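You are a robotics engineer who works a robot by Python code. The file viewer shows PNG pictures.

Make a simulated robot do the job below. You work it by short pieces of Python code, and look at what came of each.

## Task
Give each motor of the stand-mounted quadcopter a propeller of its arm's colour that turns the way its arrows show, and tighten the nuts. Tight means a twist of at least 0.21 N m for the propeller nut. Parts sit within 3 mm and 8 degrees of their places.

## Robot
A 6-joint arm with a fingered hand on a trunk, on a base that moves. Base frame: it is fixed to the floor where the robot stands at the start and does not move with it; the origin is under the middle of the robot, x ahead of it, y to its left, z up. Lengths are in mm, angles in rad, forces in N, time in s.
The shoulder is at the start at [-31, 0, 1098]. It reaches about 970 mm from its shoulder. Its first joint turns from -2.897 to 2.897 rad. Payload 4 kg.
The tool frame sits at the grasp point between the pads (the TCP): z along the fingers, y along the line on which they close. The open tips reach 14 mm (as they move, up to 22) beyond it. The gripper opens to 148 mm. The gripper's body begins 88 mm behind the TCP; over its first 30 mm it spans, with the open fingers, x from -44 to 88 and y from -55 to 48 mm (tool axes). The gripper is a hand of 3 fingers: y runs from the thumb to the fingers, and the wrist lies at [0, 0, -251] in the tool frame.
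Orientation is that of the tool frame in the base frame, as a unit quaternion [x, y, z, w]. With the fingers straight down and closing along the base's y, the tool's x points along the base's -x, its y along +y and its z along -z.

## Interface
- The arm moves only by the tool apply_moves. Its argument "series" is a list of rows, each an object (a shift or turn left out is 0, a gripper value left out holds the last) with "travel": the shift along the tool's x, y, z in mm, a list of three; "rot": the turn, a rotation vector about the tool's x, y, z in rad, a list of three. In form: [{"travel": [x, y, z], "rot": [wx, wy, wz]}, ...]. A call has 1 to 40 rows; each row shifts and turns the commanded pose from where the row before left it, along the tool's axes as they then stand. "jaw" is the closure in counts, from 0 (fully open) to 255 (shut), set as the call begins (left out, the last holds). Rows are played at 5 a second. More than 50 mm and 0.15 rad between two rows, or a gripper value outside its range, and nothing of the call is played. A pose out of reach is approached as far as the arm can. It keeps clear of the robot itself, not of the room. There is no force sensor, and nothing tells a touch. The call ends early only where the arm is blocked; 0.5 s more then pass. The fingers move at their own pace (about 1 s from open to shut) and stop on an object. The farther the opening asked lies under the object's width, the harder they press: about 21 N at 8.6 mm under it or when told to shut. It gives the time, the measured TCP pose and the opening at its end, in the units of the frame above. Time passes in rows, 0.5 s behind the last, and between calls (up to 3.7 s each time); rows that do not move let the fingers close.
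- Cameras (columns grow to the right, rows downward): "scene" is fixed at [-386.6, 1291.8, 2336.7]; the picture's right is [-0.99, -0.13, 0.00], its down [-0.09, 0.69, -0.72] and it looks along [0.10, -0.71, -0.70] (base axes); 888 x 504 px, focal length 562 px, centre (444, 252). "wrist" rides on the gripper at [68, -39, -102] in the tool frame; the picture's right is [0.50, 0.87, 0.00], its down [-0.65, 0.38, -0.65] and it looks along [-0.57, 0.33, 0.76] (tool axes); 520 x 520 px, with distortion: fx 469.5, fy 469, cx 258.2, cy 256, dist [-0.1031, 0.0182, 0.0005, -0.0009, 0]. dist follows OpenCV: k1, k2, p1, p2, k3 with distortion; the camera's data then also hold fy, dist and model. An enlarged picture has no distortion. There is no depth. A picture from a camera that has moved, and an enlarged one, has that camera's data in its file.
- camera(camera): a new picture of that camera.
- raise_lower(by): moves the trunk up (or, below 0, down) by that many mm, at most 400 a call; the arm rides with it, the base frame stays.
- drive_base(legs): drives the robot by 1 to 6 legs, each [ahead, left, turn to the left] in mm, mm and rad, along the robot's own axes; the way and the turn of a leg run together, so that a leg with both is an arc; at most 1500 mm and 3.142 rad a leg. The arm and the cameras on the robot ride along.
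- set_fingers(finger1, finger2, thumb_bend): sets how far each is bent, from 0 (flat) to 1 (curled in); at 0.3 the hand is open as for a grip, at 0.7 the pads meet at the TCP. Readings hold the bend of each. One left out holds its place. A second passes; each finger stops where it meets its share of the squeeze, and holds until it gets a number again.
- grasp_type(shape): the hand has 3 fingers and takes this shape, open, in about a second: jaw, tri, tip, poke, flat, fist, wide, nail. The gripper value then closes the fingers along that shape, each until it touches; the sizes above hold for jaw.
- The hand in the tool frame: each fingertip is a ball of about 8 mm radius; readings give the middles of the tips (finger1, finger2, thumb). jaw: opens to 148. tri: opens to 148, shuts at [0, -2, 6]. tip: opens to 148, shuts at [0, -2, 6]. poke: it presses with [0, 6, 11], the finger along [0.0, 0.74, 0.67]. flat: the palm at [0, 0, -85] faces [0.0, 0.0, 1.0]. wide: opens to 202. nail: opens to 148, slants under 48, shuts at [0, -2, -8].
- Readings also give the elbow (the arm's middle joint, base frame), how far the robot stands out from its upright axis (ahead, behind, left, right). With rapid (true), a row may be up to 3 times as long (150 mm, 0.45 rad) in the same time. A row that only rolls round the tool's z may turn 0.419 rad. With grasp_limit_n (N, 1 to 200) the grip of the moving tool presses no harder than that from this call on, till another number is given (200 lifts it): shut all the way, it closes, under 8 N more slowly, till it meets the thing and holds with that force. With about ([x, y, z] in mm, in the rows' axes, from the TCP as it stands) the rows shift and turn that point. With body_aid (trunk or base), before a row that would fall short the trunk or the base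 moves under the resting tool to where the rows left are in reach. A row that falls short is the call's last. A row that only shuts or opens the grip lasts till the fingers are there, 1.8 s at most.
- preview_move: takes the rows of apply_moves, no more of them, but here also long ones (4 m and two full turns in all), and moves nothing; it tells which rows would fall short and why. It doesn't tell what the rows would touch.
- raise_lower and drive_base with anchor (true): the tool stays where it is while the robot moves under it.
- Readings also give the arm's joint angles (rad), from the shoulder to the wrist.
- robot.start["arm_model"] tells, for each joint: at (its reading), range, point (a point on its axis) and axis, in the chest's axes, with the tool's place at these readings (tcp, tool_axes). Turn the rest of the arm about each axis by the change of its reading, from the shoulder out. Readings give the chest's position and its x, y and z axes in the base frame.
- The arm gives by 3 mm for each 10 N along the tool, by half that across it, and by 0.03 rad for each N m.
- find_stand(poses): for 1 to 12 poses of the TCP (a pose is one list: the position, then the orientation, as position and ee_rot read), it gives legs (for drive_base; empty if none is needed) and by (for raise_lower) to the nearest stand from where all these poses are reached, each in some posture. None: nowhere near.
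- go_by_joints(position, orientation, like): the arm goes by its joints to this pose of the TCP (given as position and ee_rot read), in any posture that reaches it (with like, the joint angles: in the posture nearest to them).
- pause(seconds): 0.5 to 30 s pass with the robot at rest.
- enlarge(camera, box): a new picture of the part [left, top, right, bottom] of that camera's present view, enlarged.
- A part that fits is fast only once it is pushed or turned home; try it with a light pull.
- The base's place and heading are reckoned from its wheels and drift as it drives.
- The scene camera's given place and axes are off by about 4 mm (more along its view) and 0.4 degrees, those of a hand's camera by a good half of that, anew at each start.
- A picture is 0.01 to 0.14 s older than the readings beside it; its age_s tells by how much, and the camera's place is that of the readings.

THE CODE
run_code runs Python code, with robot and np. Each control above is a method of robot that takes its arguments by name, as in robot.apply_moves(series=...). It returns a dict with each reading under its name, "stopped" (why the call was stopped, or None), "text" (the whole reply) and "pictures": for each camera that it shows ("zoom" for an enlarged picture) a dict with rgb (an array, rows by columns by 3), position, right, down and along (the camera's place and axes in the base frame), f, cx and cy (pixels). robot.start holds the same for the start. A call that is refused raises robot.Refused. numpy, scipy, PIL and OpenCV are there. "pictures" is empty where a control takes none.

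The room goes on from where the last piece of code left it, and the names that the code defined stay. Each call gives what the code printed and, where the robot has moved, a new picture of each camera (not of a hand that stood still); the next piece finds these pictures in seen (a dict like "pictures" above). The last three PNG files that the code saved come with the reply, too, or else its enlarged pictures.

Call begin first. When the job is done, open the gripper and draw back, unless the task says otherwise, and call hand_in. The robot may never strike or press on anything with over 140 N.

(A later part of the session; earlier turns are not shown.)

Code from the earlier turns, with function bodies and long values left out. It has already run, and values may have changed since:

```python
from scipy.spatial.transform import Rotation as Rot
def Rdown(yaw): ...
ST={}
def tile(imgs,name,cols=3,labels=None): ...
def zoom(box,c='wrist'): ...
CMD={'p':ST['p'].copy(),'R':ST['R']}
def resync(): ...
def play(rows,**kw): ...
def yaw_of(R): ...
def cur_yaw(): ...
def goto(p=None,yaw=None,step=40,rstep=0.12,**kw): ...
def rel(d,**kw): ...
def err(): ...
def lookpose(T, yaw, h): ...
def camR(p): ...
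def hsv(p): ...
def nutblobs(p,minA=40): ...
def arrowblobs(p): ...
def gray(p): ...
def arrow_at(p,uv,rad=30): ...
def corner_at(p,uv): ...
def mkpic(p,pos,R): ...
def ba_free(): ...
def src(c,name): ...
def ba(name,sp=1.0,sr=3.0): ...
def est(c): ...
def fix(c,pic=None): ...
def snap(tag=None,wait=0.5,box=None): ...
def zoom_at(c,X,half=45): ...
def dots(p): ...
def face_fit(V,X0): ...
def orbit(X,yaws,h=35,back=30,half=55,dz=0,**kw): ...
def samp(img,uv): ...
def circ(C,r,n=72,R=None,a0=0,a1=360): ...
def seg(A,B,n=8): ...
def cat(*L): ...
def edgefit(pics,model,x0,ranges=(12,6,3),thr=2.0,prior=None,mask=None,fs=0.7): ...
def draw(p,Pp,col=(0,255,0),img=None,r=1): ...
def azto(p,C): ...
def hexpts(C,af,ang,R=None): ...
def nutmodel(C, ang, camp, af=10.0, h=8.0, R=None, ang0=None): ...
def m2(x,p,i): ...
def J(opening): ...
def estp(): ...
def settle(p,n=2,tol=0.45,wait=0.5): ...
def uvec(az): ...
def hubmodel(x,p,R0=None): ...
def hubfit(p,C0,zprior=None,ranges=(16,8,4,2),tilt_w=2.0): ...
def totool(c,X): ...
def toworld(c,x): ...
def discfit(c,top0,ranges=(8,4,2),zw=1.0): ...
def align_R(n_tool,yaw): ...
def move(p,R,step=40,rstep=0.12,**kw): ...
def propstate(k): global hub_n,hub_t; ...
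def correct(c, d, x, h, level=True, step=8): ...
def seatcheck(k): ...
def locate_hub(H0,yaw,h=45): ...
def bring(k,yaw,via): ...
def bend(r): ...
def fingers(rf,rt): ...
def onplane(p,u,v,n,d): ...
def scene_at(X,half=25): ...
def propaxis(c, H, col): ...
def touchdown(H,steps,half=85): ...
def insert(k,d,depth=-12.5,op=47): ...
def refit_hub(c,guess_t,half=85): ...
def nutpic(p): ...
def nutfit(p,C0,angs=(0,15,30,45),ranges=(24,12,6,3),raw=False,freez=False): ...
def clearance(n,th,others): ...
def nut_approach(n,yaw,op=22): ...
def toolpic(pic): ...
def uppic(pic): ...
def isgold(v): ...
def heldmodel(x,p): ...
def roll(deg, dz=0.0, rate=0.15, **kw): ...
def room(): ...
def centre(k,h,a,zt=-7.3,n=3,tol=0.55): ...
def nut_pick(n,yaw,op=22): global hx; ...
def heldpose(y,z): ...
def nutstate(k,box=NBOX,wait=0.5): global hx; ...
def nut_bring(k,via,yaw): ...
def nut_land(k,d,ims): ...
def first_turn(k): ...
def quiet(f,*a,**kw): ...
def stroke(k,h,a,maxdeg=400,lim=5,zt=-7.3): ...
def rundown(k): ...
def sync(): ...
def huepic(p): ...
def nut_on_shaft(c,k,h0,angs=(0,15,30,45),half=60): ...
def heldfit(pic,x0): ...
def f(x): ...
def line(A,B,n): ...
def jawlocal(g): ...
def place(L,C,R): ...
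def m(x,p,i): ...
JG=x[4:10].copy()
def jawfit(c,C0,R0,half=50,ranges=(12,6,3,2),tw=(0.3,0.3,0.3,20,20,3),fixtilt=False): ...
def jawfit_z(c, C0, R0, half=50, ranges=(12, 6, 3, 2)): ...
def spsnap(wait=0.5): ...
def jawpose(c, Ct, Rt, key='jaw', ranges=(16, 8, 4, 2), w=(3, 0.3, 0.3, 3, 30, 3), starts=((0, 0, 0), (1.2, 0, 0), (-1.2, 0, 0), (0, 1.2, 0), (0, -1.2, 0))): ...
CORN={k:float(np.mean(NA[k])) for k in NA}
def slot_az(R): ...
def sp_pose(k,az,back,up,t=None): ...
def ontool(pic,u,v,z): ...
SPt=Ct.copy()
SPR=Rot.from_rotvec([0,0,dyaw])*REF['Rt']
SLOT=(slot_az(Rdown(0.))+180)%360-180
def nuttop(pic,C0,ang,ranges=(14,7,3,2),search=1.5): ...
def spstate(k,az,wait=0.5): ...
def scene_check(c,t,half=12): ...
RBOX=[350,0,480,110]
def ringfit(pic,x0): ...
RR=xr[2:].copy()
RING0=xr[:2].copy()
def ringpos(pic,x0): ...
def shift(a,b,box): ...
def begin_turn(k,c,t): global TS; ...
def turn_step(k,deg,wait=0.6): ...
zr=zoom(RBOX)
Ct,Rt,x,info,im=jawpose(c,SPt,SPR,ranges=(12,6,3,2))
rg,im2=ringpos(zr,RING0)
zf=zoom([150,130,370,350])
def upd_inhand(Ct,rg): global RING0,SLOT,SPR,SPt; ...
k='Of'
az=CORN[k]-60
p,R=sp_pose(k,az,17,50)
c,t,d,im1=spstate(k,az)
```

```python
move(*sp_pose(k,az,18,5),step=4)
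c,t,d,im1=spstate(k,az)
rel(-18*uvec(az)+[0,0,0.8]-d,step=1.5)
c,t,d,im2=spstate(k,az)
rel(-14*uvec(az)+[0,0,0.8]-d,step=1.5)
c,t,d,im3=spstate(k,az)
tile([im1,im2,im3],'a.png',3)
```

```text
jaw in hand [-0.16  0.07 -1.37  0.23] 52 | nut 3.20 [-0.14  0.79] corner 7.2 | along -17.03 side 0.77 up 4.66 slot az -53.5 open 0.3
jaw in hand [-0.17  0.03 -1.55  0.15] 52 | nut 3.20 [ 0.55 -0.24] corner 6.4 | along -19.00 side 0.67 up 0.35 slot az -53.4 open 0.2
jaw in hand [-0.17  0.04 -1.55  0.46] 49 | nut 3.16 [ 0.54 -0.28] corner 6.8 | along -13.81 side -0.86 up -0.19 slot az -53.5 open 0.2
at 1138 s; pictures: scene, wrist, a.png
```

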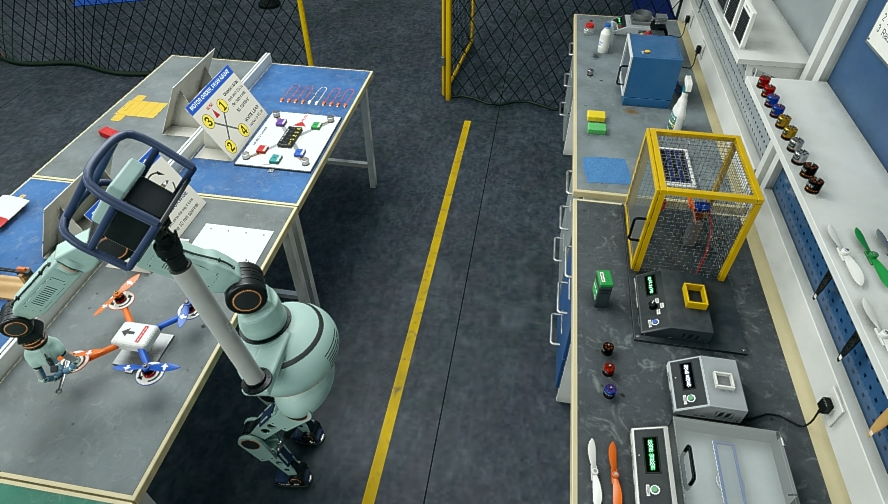

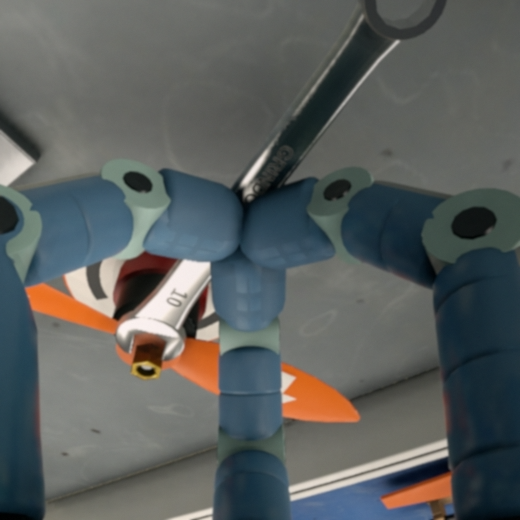

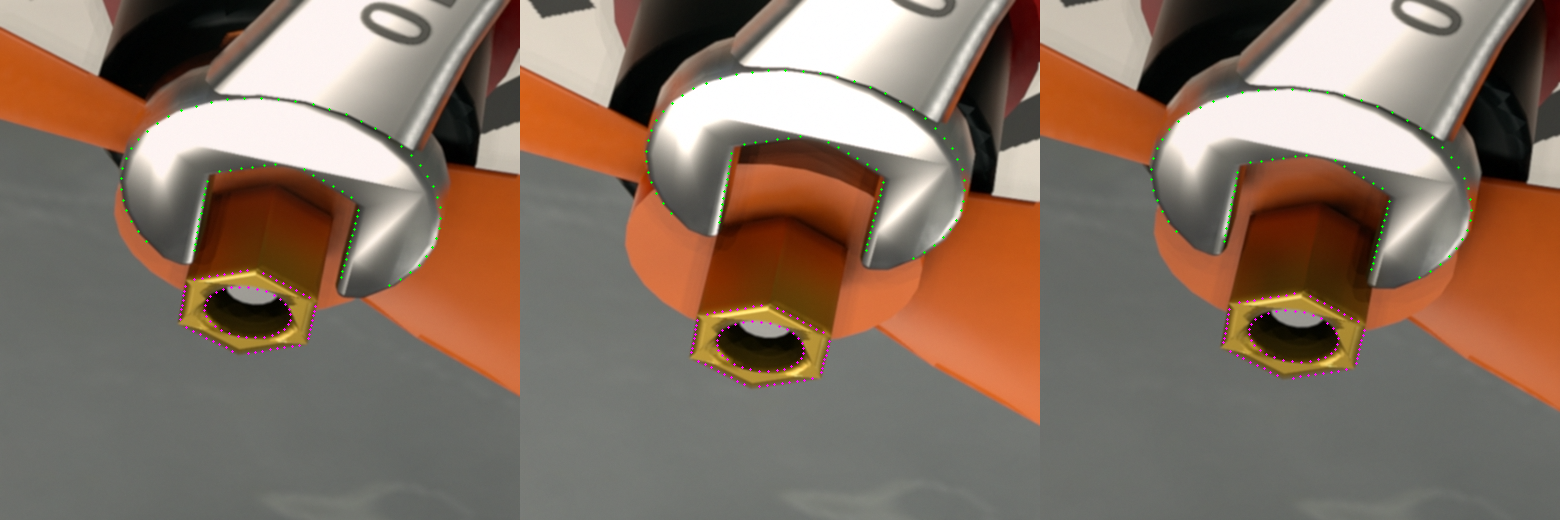

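```python
def slide(back,gs=0.7):
    global c,t,d
    u=uvec(az);v=uvec(az+90)
    rel((-back-d@u)*u-gs*(d@v)*v+[0,0,gs*(0.8-d[2])],step=1.5)
    c,t,d,im=spstate(k,az);return im
ims=[slide(b) for b in(11.5,8)]
tile(ims,'a.png',3)
```

```text
jaw in hand [-0.14  0.08 -1.42  0.5 ] 53 | nut 3.22 [ 0.54 -0.3 ] corner 6.4 | along -11.02 side 0.01 up 0.36 slot az -53.4 open 0.2
jaw in hand [-0.43 -0.07 -2.24  0.93] 46 | nut 3.22 [ 0.34 -0.25] corner 7.1 | along -8.24 side -0.04 up 0.20 slot az -53.5 open 0.3
at 1140 s; pictures: scene, wrist, a.png
```

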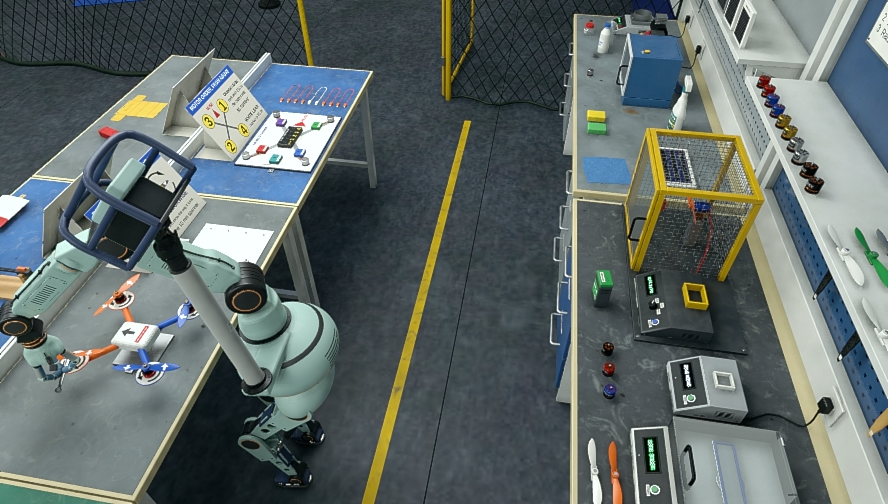

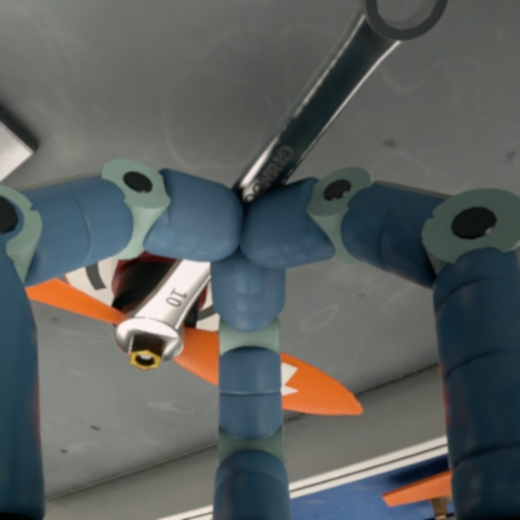

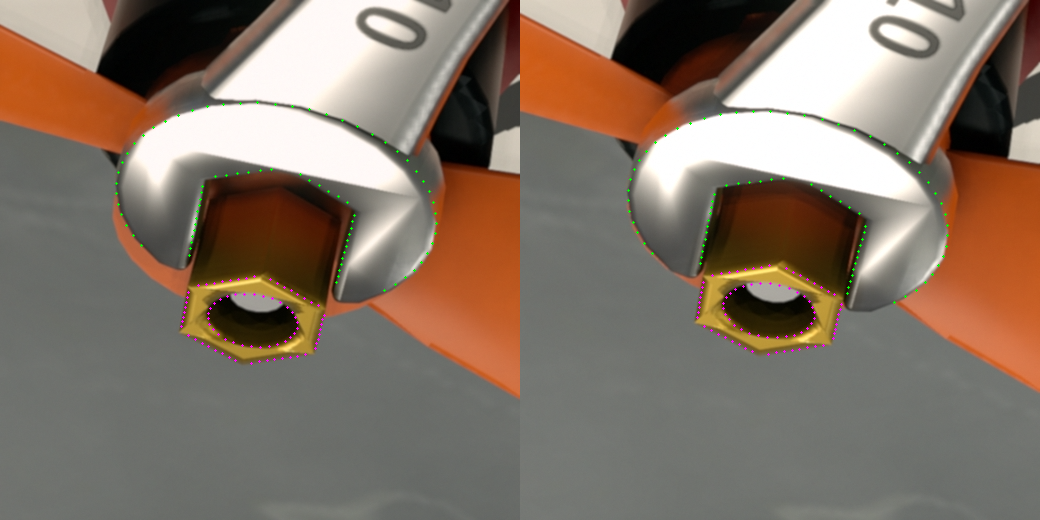

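```python
ims=[slide(b) for b in(4,0.8)]
tile(ims,'a.png',3)
```

```text
jaw in hand [-0.72 -0.42 -2.88 -0.14] 53 | nut 3.17 [ 0.32 -0.34] corner 4.3 | along -3.51 side -0.15 up 0.38 slot az -53.4 open 0.2
jaw in hand [-0.63 -0.42 -2.47 -0.01] 50 | nut 3.09 [0.19 0.37] corner 5.5 | along -1.57 side -0.14 up 0.06 slot az -53.5 open 0.2
at 1143 s; pictures: scene, wrist, a.png
```

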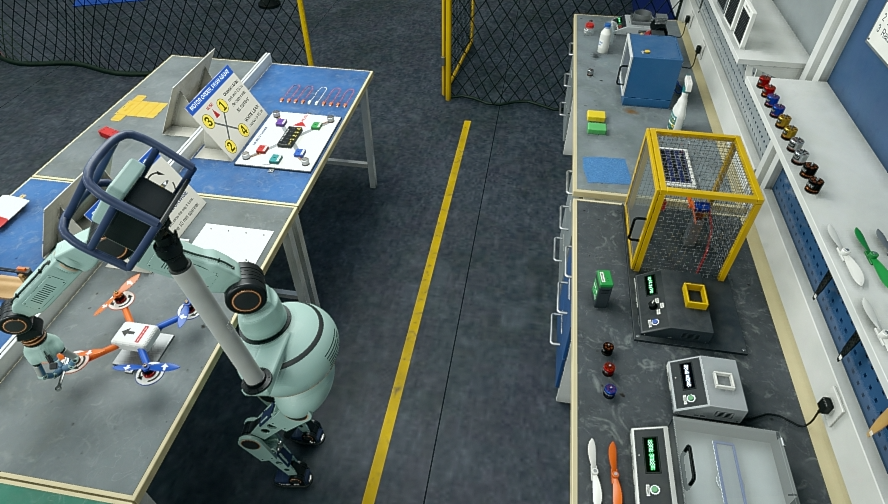

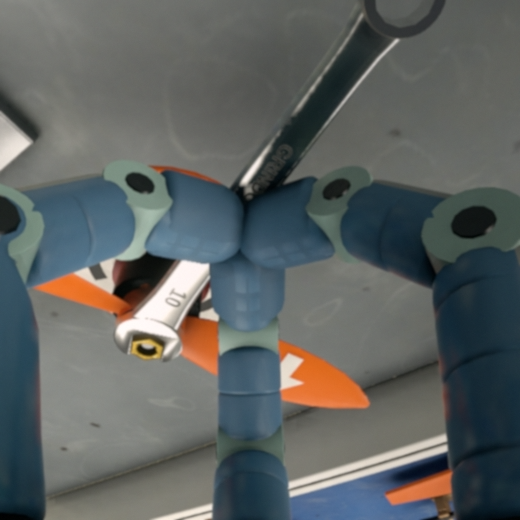

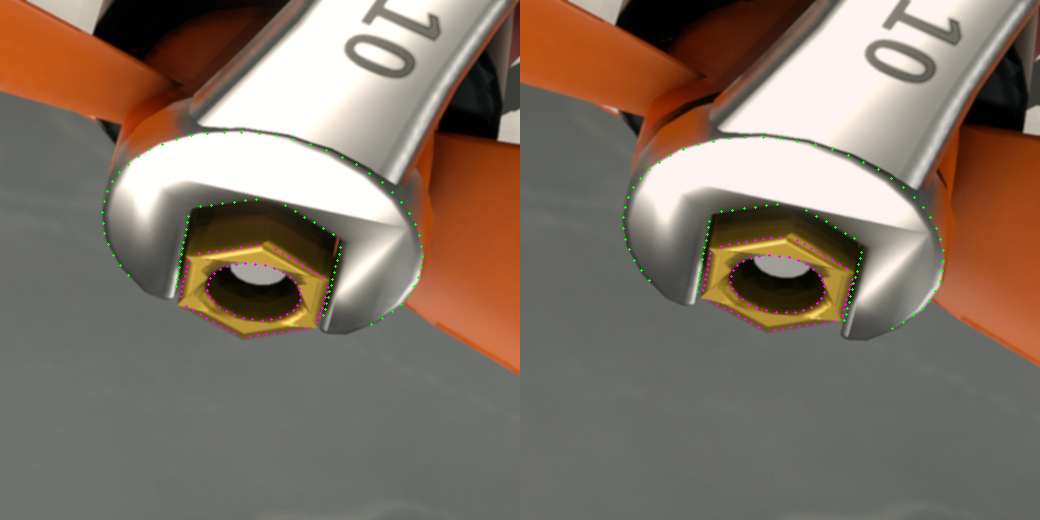

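```python
im=slide(0.6)
begin_turn(k,c,t)
ims=[im]
for dg in(6,6,6,4,4):
    a,b=turn_step(k,dg);ims.append(a)
    if TS['log'][-1][5]<-2.6: break
tile(ims,'a.png',3)
```

```text
jaw in hand [-0.89 -0.42 -2.62  0.1 ] 48 | nut 3.08 [ 1.59 -1.81] corner 5.5 | along -3.12 side -0.20 up 1.08 slot az -53.6 open 0.3
th   6.0 nut   5.5 (2.87) | twist -0.13 lat -0.54 jawz -0.64 roll -1.5 | arm lag [-0.58 -0.69  0.91] 0.25 | thumb px [0.17 0.2 ] f1 [-0.37 -0.24] | nut-jaw [-1.93  0.63] open 0.3
th  12.0 nut  10.3 (2.93) | twist -0.41 lat -0.53 jawz -0.56 roll -1.2 | arm lag [-0.28 -1.    0.58] 0.13 | thumb px [0.08 0.22] f1 [-0.7  -0.44] | nut-jaw [-2.1   0.59] open 0.2
th  18.0 nut  16.3 (2.57) | twist -0.94 lat -0.66 jawz -0.58 roll -1.0 | arm lag [ 0.17 -1.42 -0.08] 0.34 | thumb px [-0.11  0.14] f1 [-0.95 -0.83] | nut-jaw [-0.99  0.14] open 0.2
th  22.0 nut  20.9 (2.79) | twist -1.10 lat -0.77 jawz -0.73 roll -1.1 | arm lag [-0.43 -2.2   0.22] 0.19 | thumb px [-0.25  0.06] f1 [-1.25 -0.96] | nut-jaw [-2.35  0.75] open 0.3
th  26.0 nut  22.0 (2.54) | twist -0.97 lat -0.62 jawz -0.55 roll -0.2 | arm lag [-1.1  -1.56  0.47] 0.26 | thumb px [-0.17 -0.03] f1 [-1.44 -0.86] | nut-jaw [-1.   -0.45] open 0.5
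at 1152 s; pictures: scene, wrist, a.png
```

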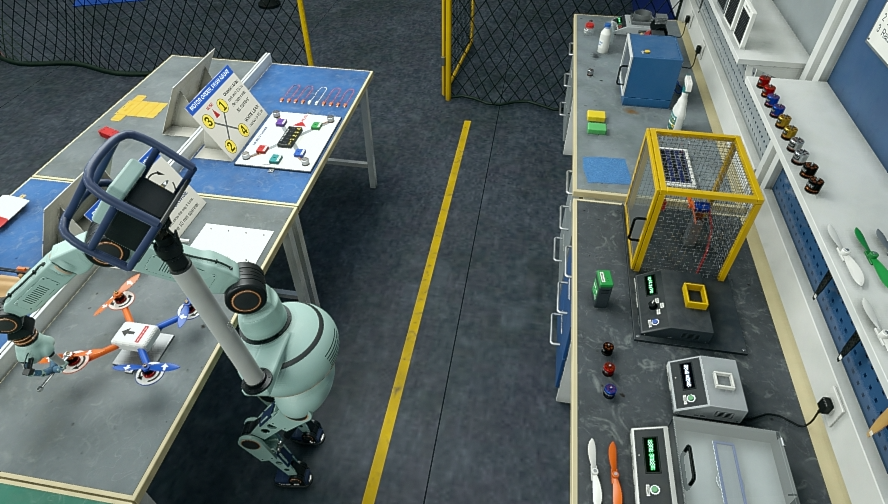

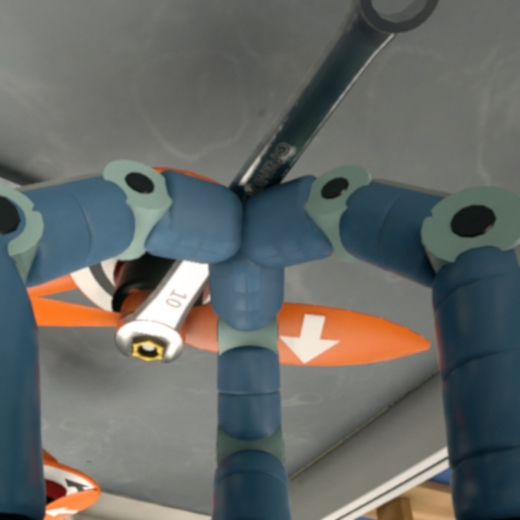

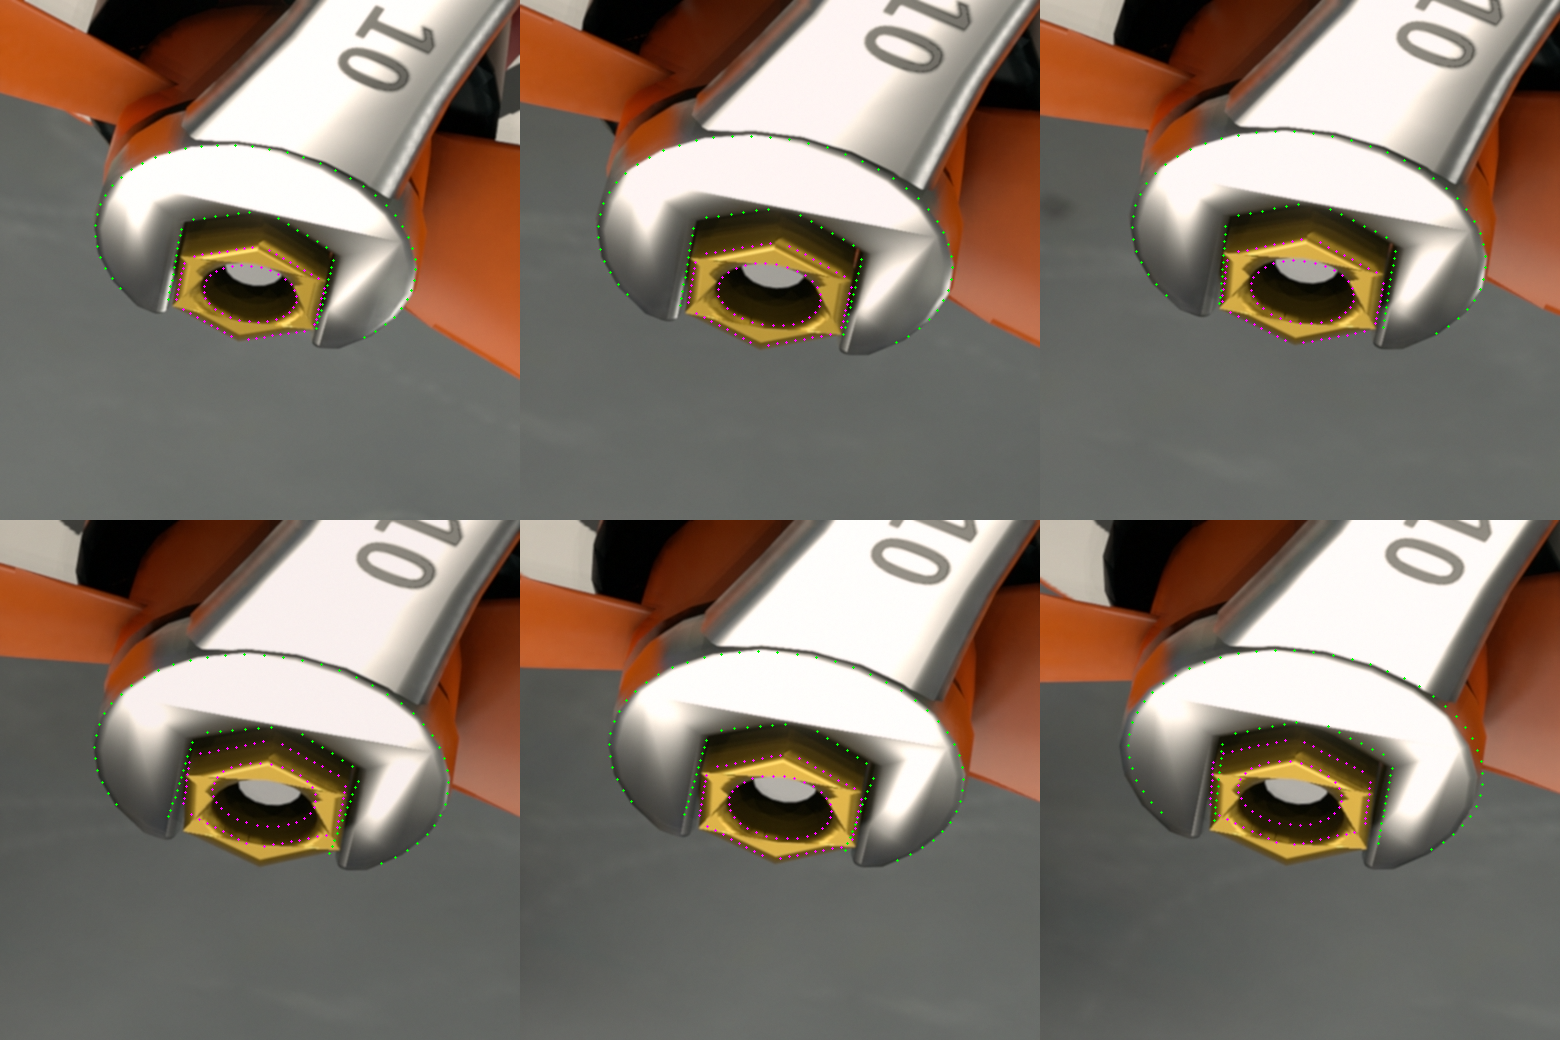

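```python
ims=[]
for i in range(6):
    a,b=turn_step(k,2.5);ims.append(a)
    L=TS['log'][-1]
    if L[5]<-2.8 or L[8]<-4: break
tile(ims,'a.png',3)
```

```text
th  28.5 nut  24.4 (2.54) | twist -0.98 lat -0.80 jawz -1.07 roll  0.2 | arm lag [-0.84 -1.45  0.97] 0.07 | thumb px [-0.06  0.03] f1 [-1.39 -0.92] | nut-jaw [-0.63 -0.1 ] open 0.5
th  31.0 nut  26.4 (2.75) | twist -0.70 lat -0.77 jawz -0.78 roll -0.9 | arm lag [-1.04 -1.68  0.94] 0.18 | thumb px [0.1  0.07] f1 [-1.35 -0.87] | nut-jaw [-2.08  0.56] open 0.5
th  33.5 nut  26.7 (2.77) | twist -2.31 lat -1.18 jawz -0.69 roll  0.3 | arm lag [-1.71 -3.53  1.65] 0.11 | thumb px [-0.22 -0.06] f1 [-2.09 -1.84] | nut-jaw [-1.07  0.48] open 0.5
at 1156 s; pictures: scene, wrist, a.png
```

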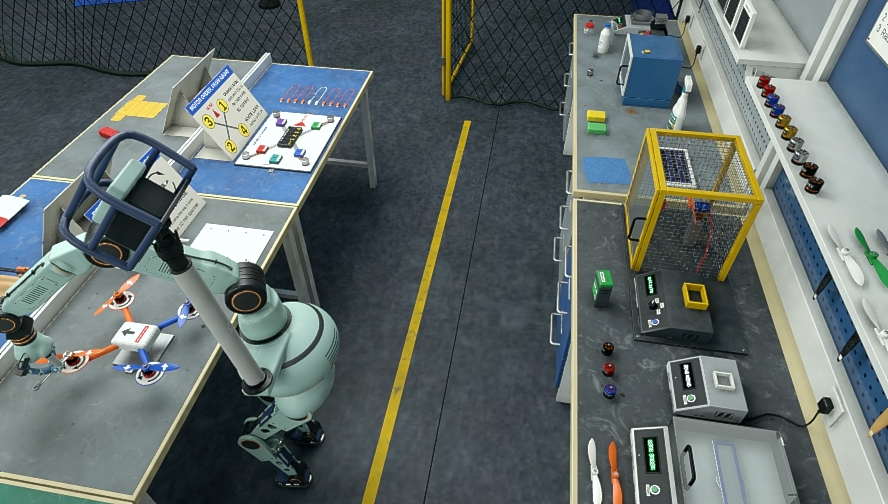

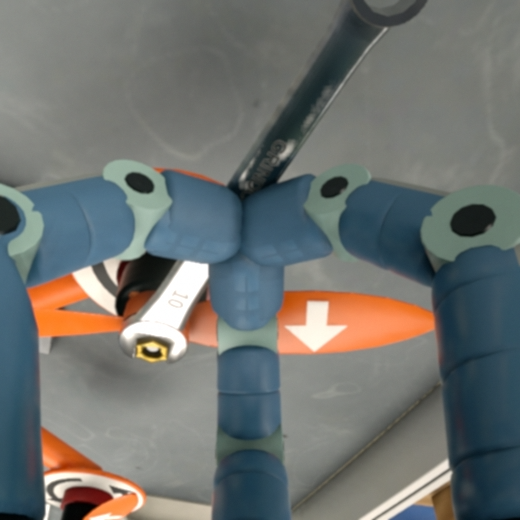

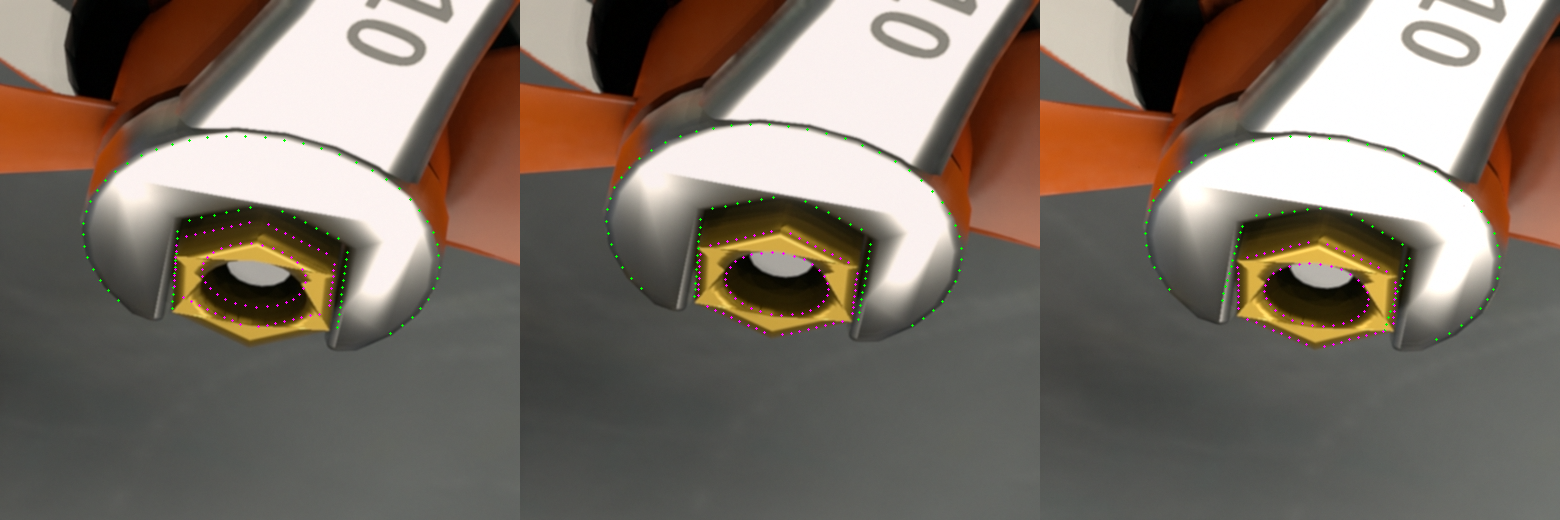

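```python
ims=[]
for dg in(1.5,-3,-2.5):
    a,b=turn_step(k,dg);ims.append(a)
tile(ims,'a.png',3)
```

```text
th  35.0 nut  28.0 (2.75) | twist -3.56 lat -1.52 jawz -0.48 roll  0.0 | arm lag [-1.78 -4.85  2.61] 0.19 | thumb px [-0.77 -0.39] f1 [-2.81 -2.66] | nut-jaw [0.25 0.17] open 0.5
th  32.0 nut  27.3 (2.77) | twist -3.38 lat -3.16 jawz -0.14 roll  1.0 | arm lag [-1.61 -1.95  1.74] 0.15 | thumb px [-0.18 -0.08] f1 [-2.79 -1.74] | nut-jaw [-0.59 -0.26] open 0.5
th  29.5 nut  28.9 (2.85) | twist -2.58 lat -3.65 jawz -0.33 roll -0.4 | arm lag [-1.12 -0.8   0.54] -0.19 | thumb px [2.57 1.06] f1 [-1.21 -0.89] | nut-jaw [-1.78  0.6 ] open 0.0
at 1159 s; pictures: scene, wrist, a.png
```

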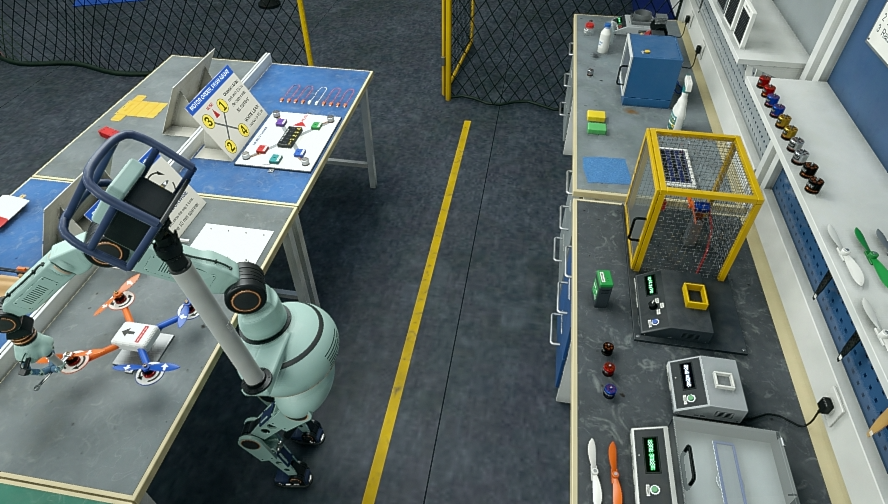

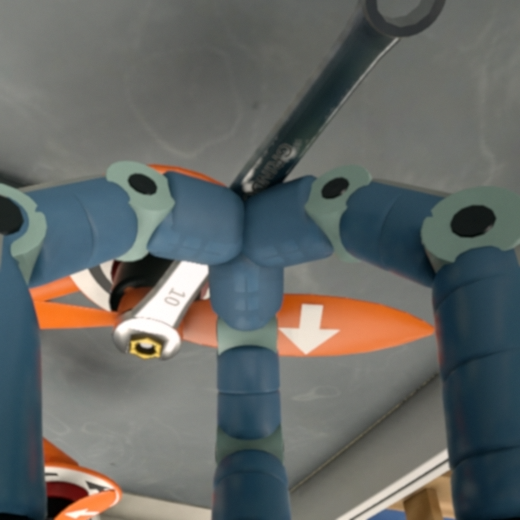

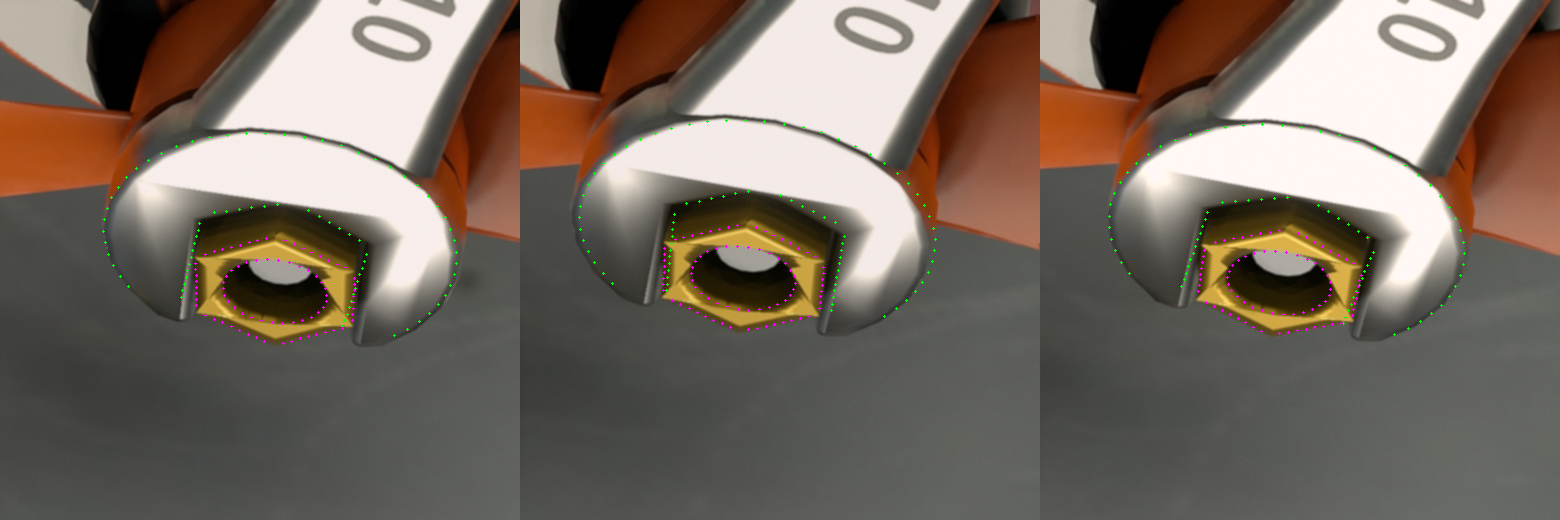

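```python
CORN['Of']=(6.6-28)%60
az=CORN['Of']-120
rel(-3*uvec(az),step=1.5)
rel(-5*uvec(az),step=1.5)
c,t,d,im1=spstate(k,az)
rel(-10*uvec(az),step=2)
c,t,d,im2=spstate(k,az)
tile([im1,im2,c['pic']['rgb']],'a.png',3);print(ST['r']['fingertips'],ST['r']['bend'])
```

```text
jaw in hand [-1.23 -0.06 -1.59  2.39] 44 | nut 3.02 [-0.54 -0.13] corner 39.8 | along -8.04 side 0.77 up -0.60 slot az -83.2 open 0.0
jaw in hand [-0.78  0.2  -1.15  2.07] 42 | nut 3.14 [ 0.33 -0.75] corner 39.0 | along -17.39 side 1.18 up -0.35 slot az -83.2 open 0.0
[[5.0, 1.5, -8.3], [-5.9, 1.8, -7.9], [-0.3, -11.8, -9.2]] [0.76, 0.75, 0.62]
at 1163 s; pictures: scene, wrist, a.png
```

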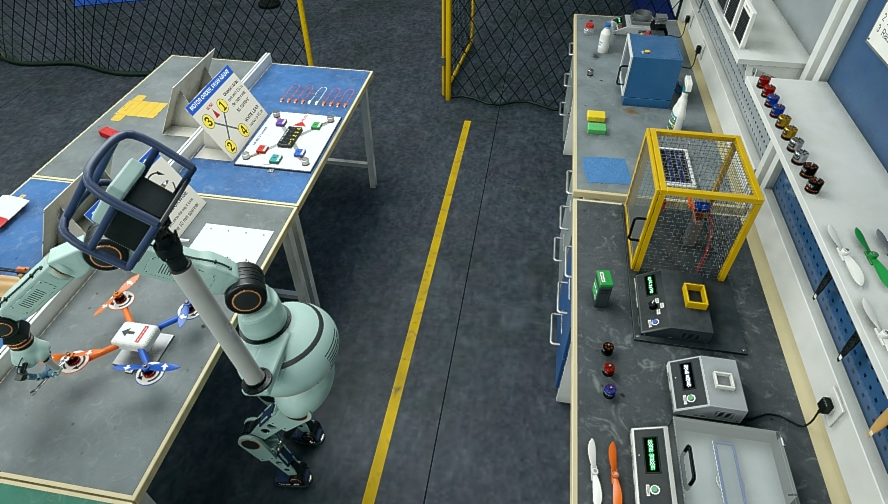

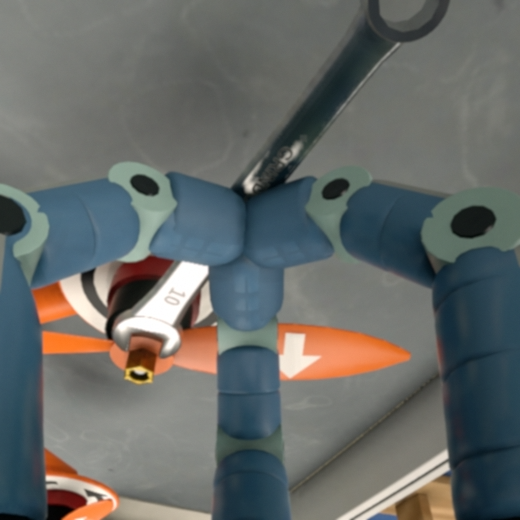

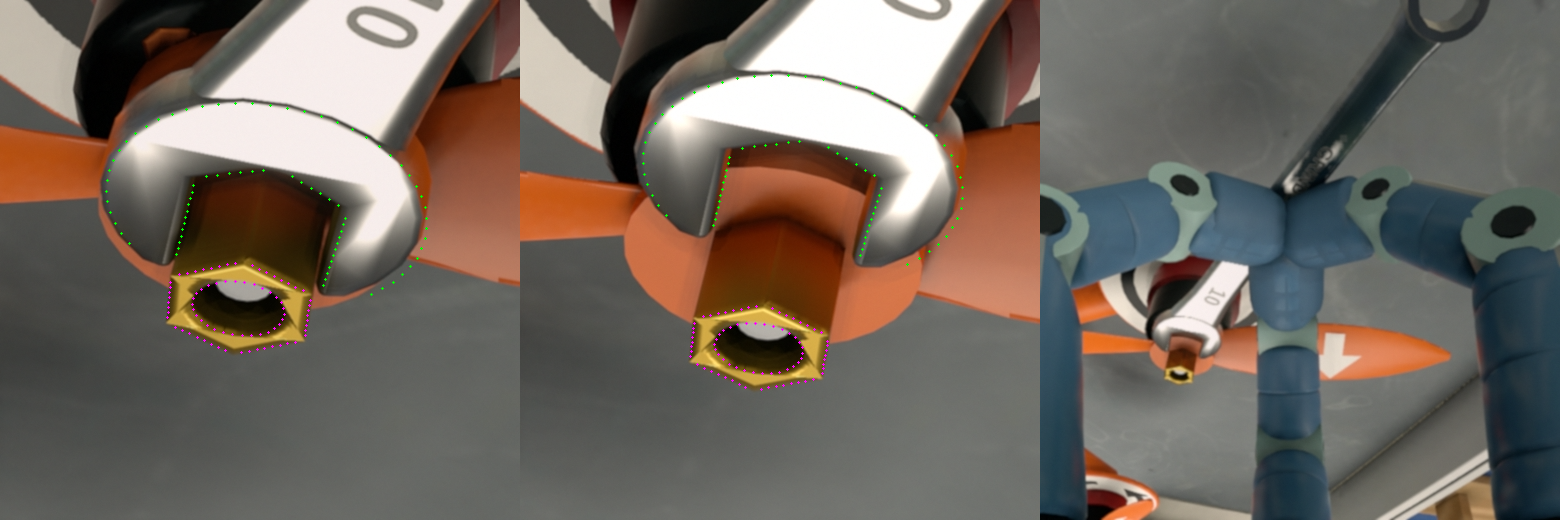

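```python
rel([0,0,8],step=4);rel([0,0,45],step=12)
c=snap(wait=0.5);c['jaw']=zoom_at(c,toworld(c,SPt),50);zr=zoom([340,0,470,130])
Ct,Rt,x,info,im=jawpose(c,SPt,SPR,ranges=(12,6,3,2))
rg,im2=ringpos(zr,RING0)
print(Ct,SPt,x,info,rg,RING0,ST['r']['opening'],SLOT)
print(JG)
p=toolpic(c['jaw']);L=jawlocal(JG)
def m6(x,p,i): return place(L,SPt+x[:3],Rot.from_rotvec([x[3],0,x[4]])*SPR)
res=[]
for s in(-3,0,3,6):
    ray=(SPt-np.array([68,-39,-102]));ray/=np.linalg.norm(ray)
    x6,info=edgefit([p],m6,np.r_[Ct-SPt+s*ray,0,0],ranges=(10,6,3,2),thr=3,fs=1.2);print(s,x6[:3],np.degrees(x6[3:]),info);res.append((info['inl'],x6))
x6=max(res,key=lambda r:r[0])[1]
tile([im,draw(p,m6(x6,None,0)[0]),im2],'a.png',3)
```

```text
[-55.31  -8.66  -3.21] [-55.31  -7.53  -3.65] [-1.13  0.44 -0.21  1.07] {'med': 0.5302824556938422, 'n': 63, 'inl': 51} [65.49 -4.26] [65.65 -4.9 ] 0.0 13.849401226397259
[10.7  -0.98  0.03 11.19 -3.   -5.47]
-3 [-0.77 -0.96  0.89] [-0.19  1.05] {'med': 0.31889917618766267, 'n': 71, 'inl': 60}
0 [-0.16 -1.03  0.54] [-0.45 -3.76] {'med': 0.6688953611264901, 'n': 57, 'inl': 37}
3 [-0.81 -0.95  0.9 ] [-0.12  1.13] {'med': 0.2976598644508343, 'n': 72, 'inl': 63}
6 [-0.8  -0.95  0.9 ] [-0.15  1.11] {'med': 0.2845079155599131, 'n': 72, 'inl': 63}
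at 1166 s; pictures: scene, wrist, a.png
```

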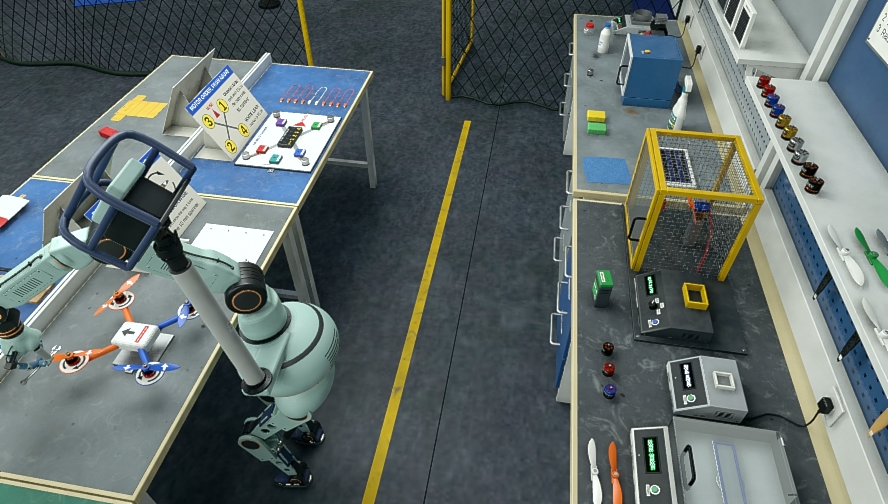

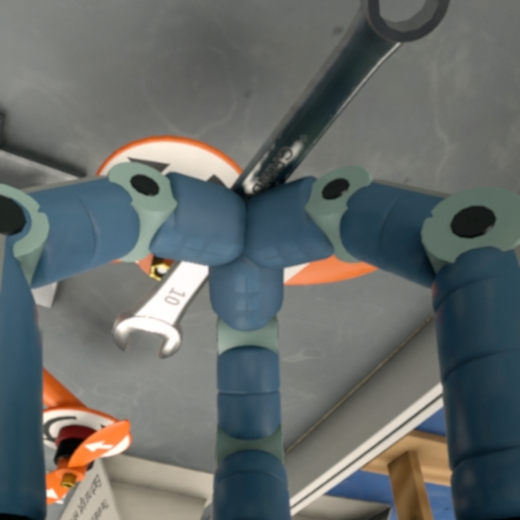

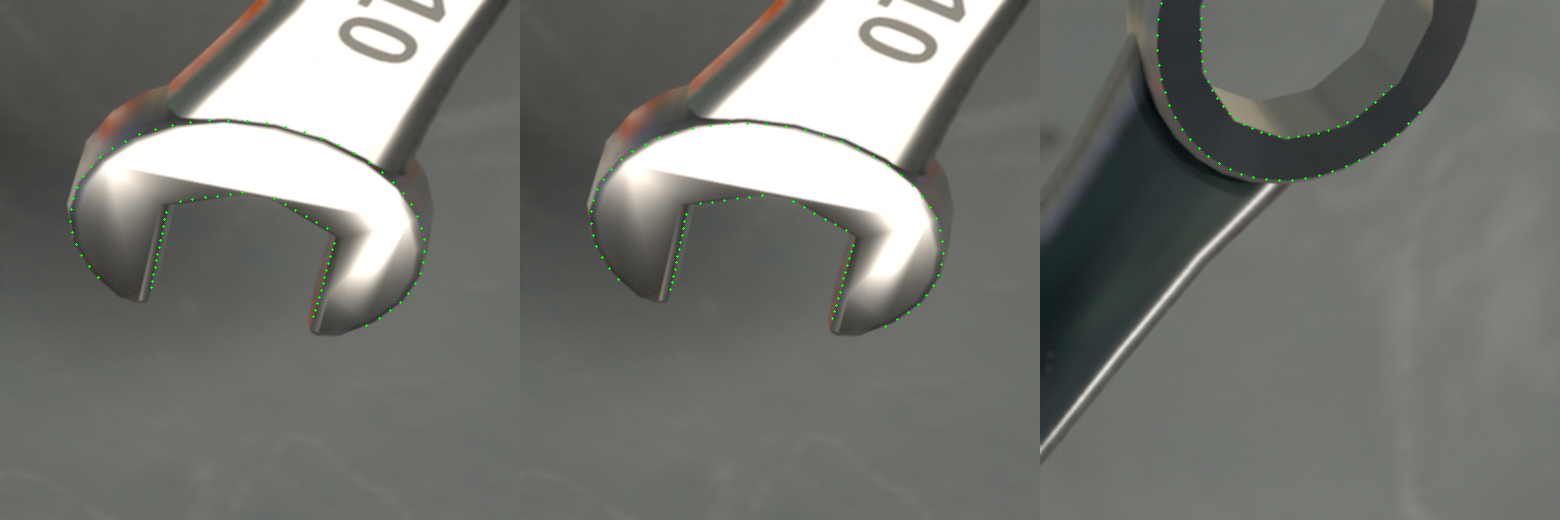

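```python
def measure_inhand():
    c=snap(wait=0.5);c['jaw']=zoom_at(c,toworld(c,SPt),50);zr=zoom([340,0,470,130])
    Ct,Rt,x,info,im=jawpose(c,SPt,SPR,ranges=(12,6,3,2));rg,im2=ringpos(zr,RING0)
    p=toolpic(c['jaw']);L=jawlocal(JG);res=[]
    def m6(x,p,i): return place(L,SPt+x[:3],Rot.from_rotvec([x[3],0,x[4]])*SPR)
    ray=(SPt-np.array([68,-39,-102]));ray/=np.linalg.norm(ray)
    for s in(-3,0,3,6):
        x6,info=edgefit([p],m6,np.r_[Ct-SPt+s*ray,0,0],ranges=(10,6,3,2),thr=3,fs=1.2);res.append((info['inl'],x6))
    n,x6=max(res,key=lambda r:r[0]);print('in hand',x6[:3],np.degrees(x6[3:]),n,'ring',rg-RING0,ST['r']['opening'],ST['r']['fingertips'])
    return SPt+x6[:3],rg,[draw(p,m6(x6,None,0)[0]),im2]
upd_inhand(SPt+x6[:3],rg)
sync()
k='Bf';az=CORN[k]-60
p,R=sp_pose(k,az,17,50);print(p,az-SLOT)
goto([CMD['p'][0],CMD['p'][1],1003],step=10)
goto([p[0],p[1],1003],az-SLOT,step=20,rstep=0.08);goto(p,az-SLOT,step=10);robot.pause(seconds=0.5);sync()
c,t,d,im1=spstate(k,az)
tile([im1,c['pic']['rgb']],'a.png',3);print(ST['r']['joint angles'])
```

```text
twist 0.7427496115915051 SLOT 13.106651614805754 [-56.11  -8.48  -2.75]
[579.1  520.41 993.19] -47.7265315271159
jaw in hand [0.02 0.38 0.79 0.25] 55 | nut 2.28 [ 0.25 -0.21] corner 25.2 | along -15.82 side -0.75 up 49.52 slot az -34.6 open 0.0
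[-0.916, -0.002, 0.0, 2.279, -0.168, 0.773, 0.302]
at 1172 s; pictures: scene, wrist, a.png
```

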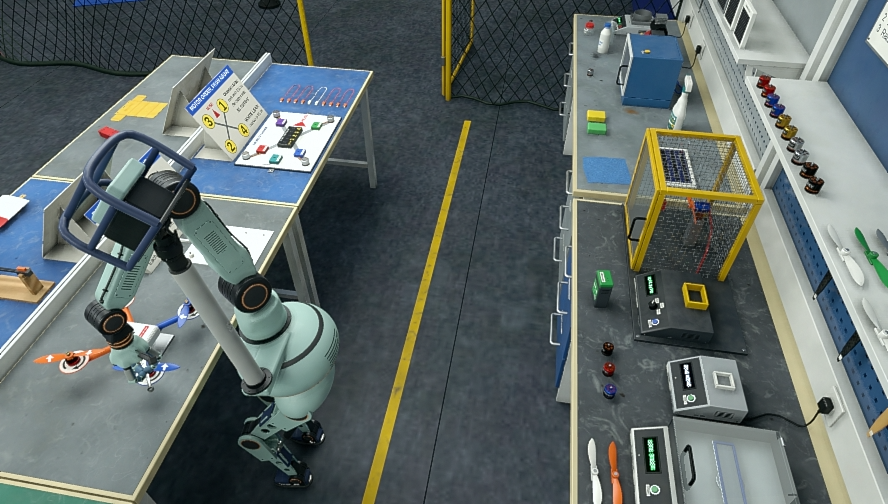

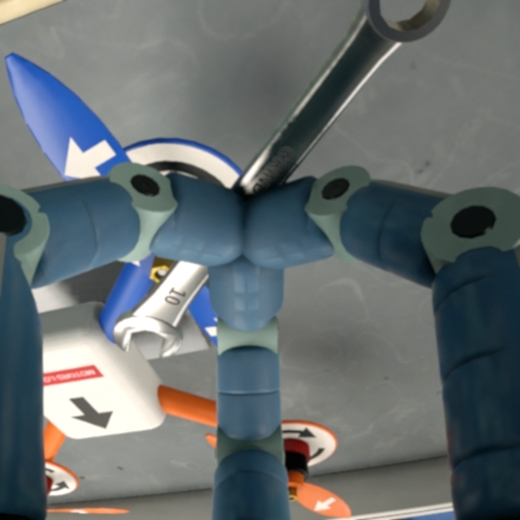

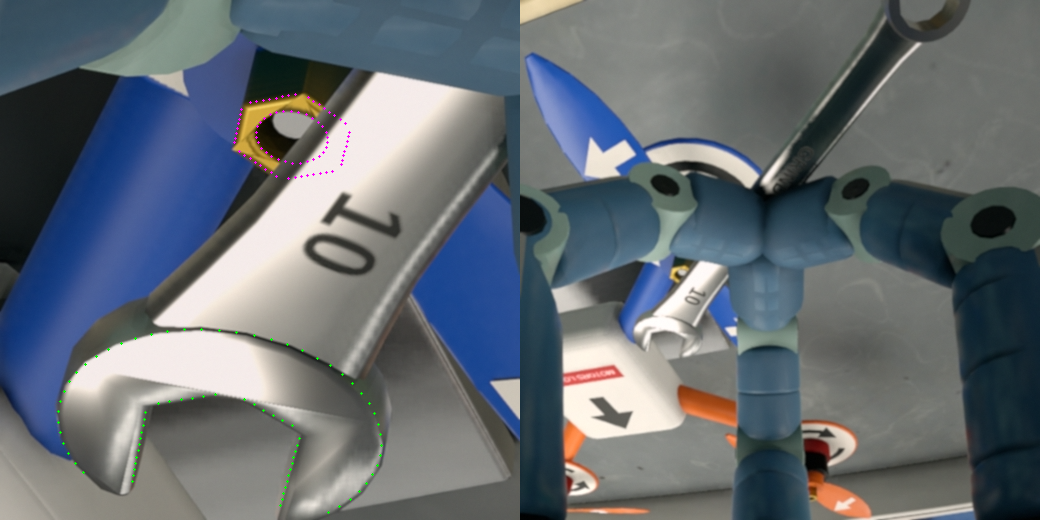

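```python
move(*sp_pose(k,az,18,5),step=4)
c,t,d,im1=spstate(k,az)
ims=[im1,slide(18,0.9),slide(14)]
tile(ims,'a.png',3)
```

```text
jaw in hand [0.02 0.38 0.76 0.07] 60 | nut 3.32 [ 0.19 -0.28] corner 25.6 | along -18.22 side 0.19 up 4.99 slot az -34.6 open 0.0
jaw in hand [0.03 0.36 0.91 0.12] 57 | nut 3.28 [-0.05 -0.27] corner 25.6 | along -18.11 side 0.51 up 1.01 slot az -34.6 open 0.0
jaw in hand [0.03 0.38 0.7  0.19] 63 | nut 3.36 [-0.09 -0.25] corner 25.8 | along -14.64 side -0.34 up 1.08 slot az -34.6 open 0.0
at 1178 s; pictures: scene, wrist, a.png
```

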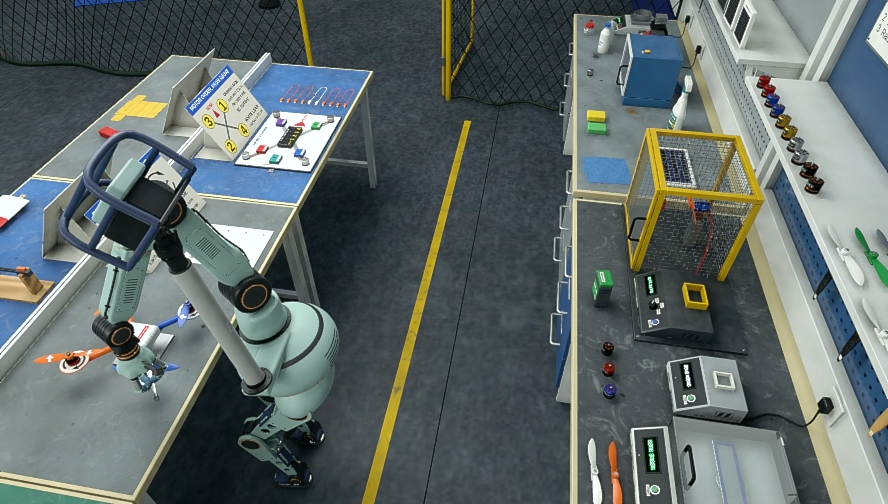

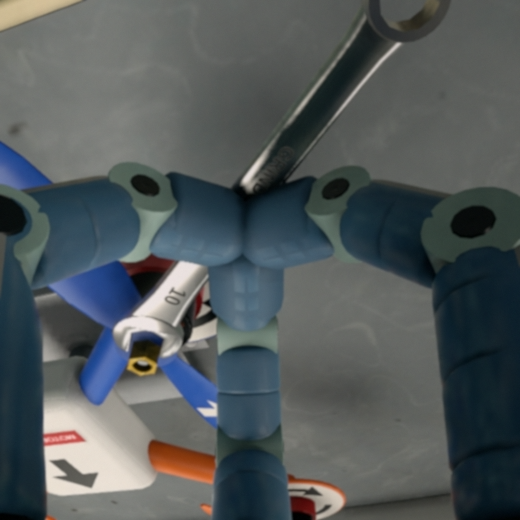

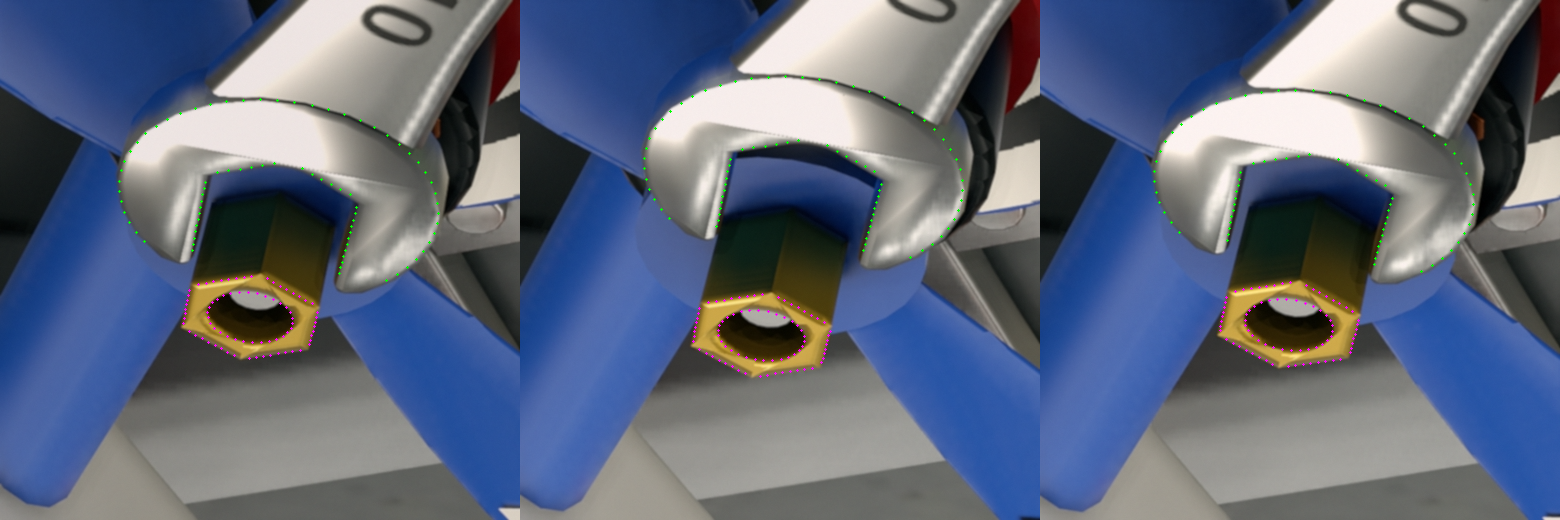

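```python
ims=[slide(11.5),slide(8)]
if abs(c['inhand'][1]-0.38)<1 and abs(d@uvec(az)+8)<1.5:
    ims+=[slide(4),slide(0.8)]
tile(ims,'a.png',2)
```

```text
jaw in hand [0.02 0.36 0.76 0.07] 65 | nut 3.40 [ 0.57 -0.5 ] corner 25.7 | along -12.00 side 0.02 up 1.27 slot az -34.6 open 0.0
jaw in hand [ 0.04  0.37  0.98 -0.17] 53 | nut 3.46 [ 0.02 -0.49] corner 25.7 | along -7.91 side 0.00 up -0.83 slot az -34.6 open 0.0
jaw in hand [-0.54  0.4   3.14 -0.04] 53 | nut 3.44 [ 0.24 -0.19] corner 24.7 | along -3.84 side -0.21 up -0.77 slot az -34.6 open 0.0
jaw in hand [-0.42  0.48  2.8  -0.89] 48 | nut 3.43 [ 0.08 -0.07] corner 25.4 | along -0.24 side -0.29 up -0.35 slot az -34.5 open 0.0
at 1183 s; pictures: scene, wrist, a.png
```

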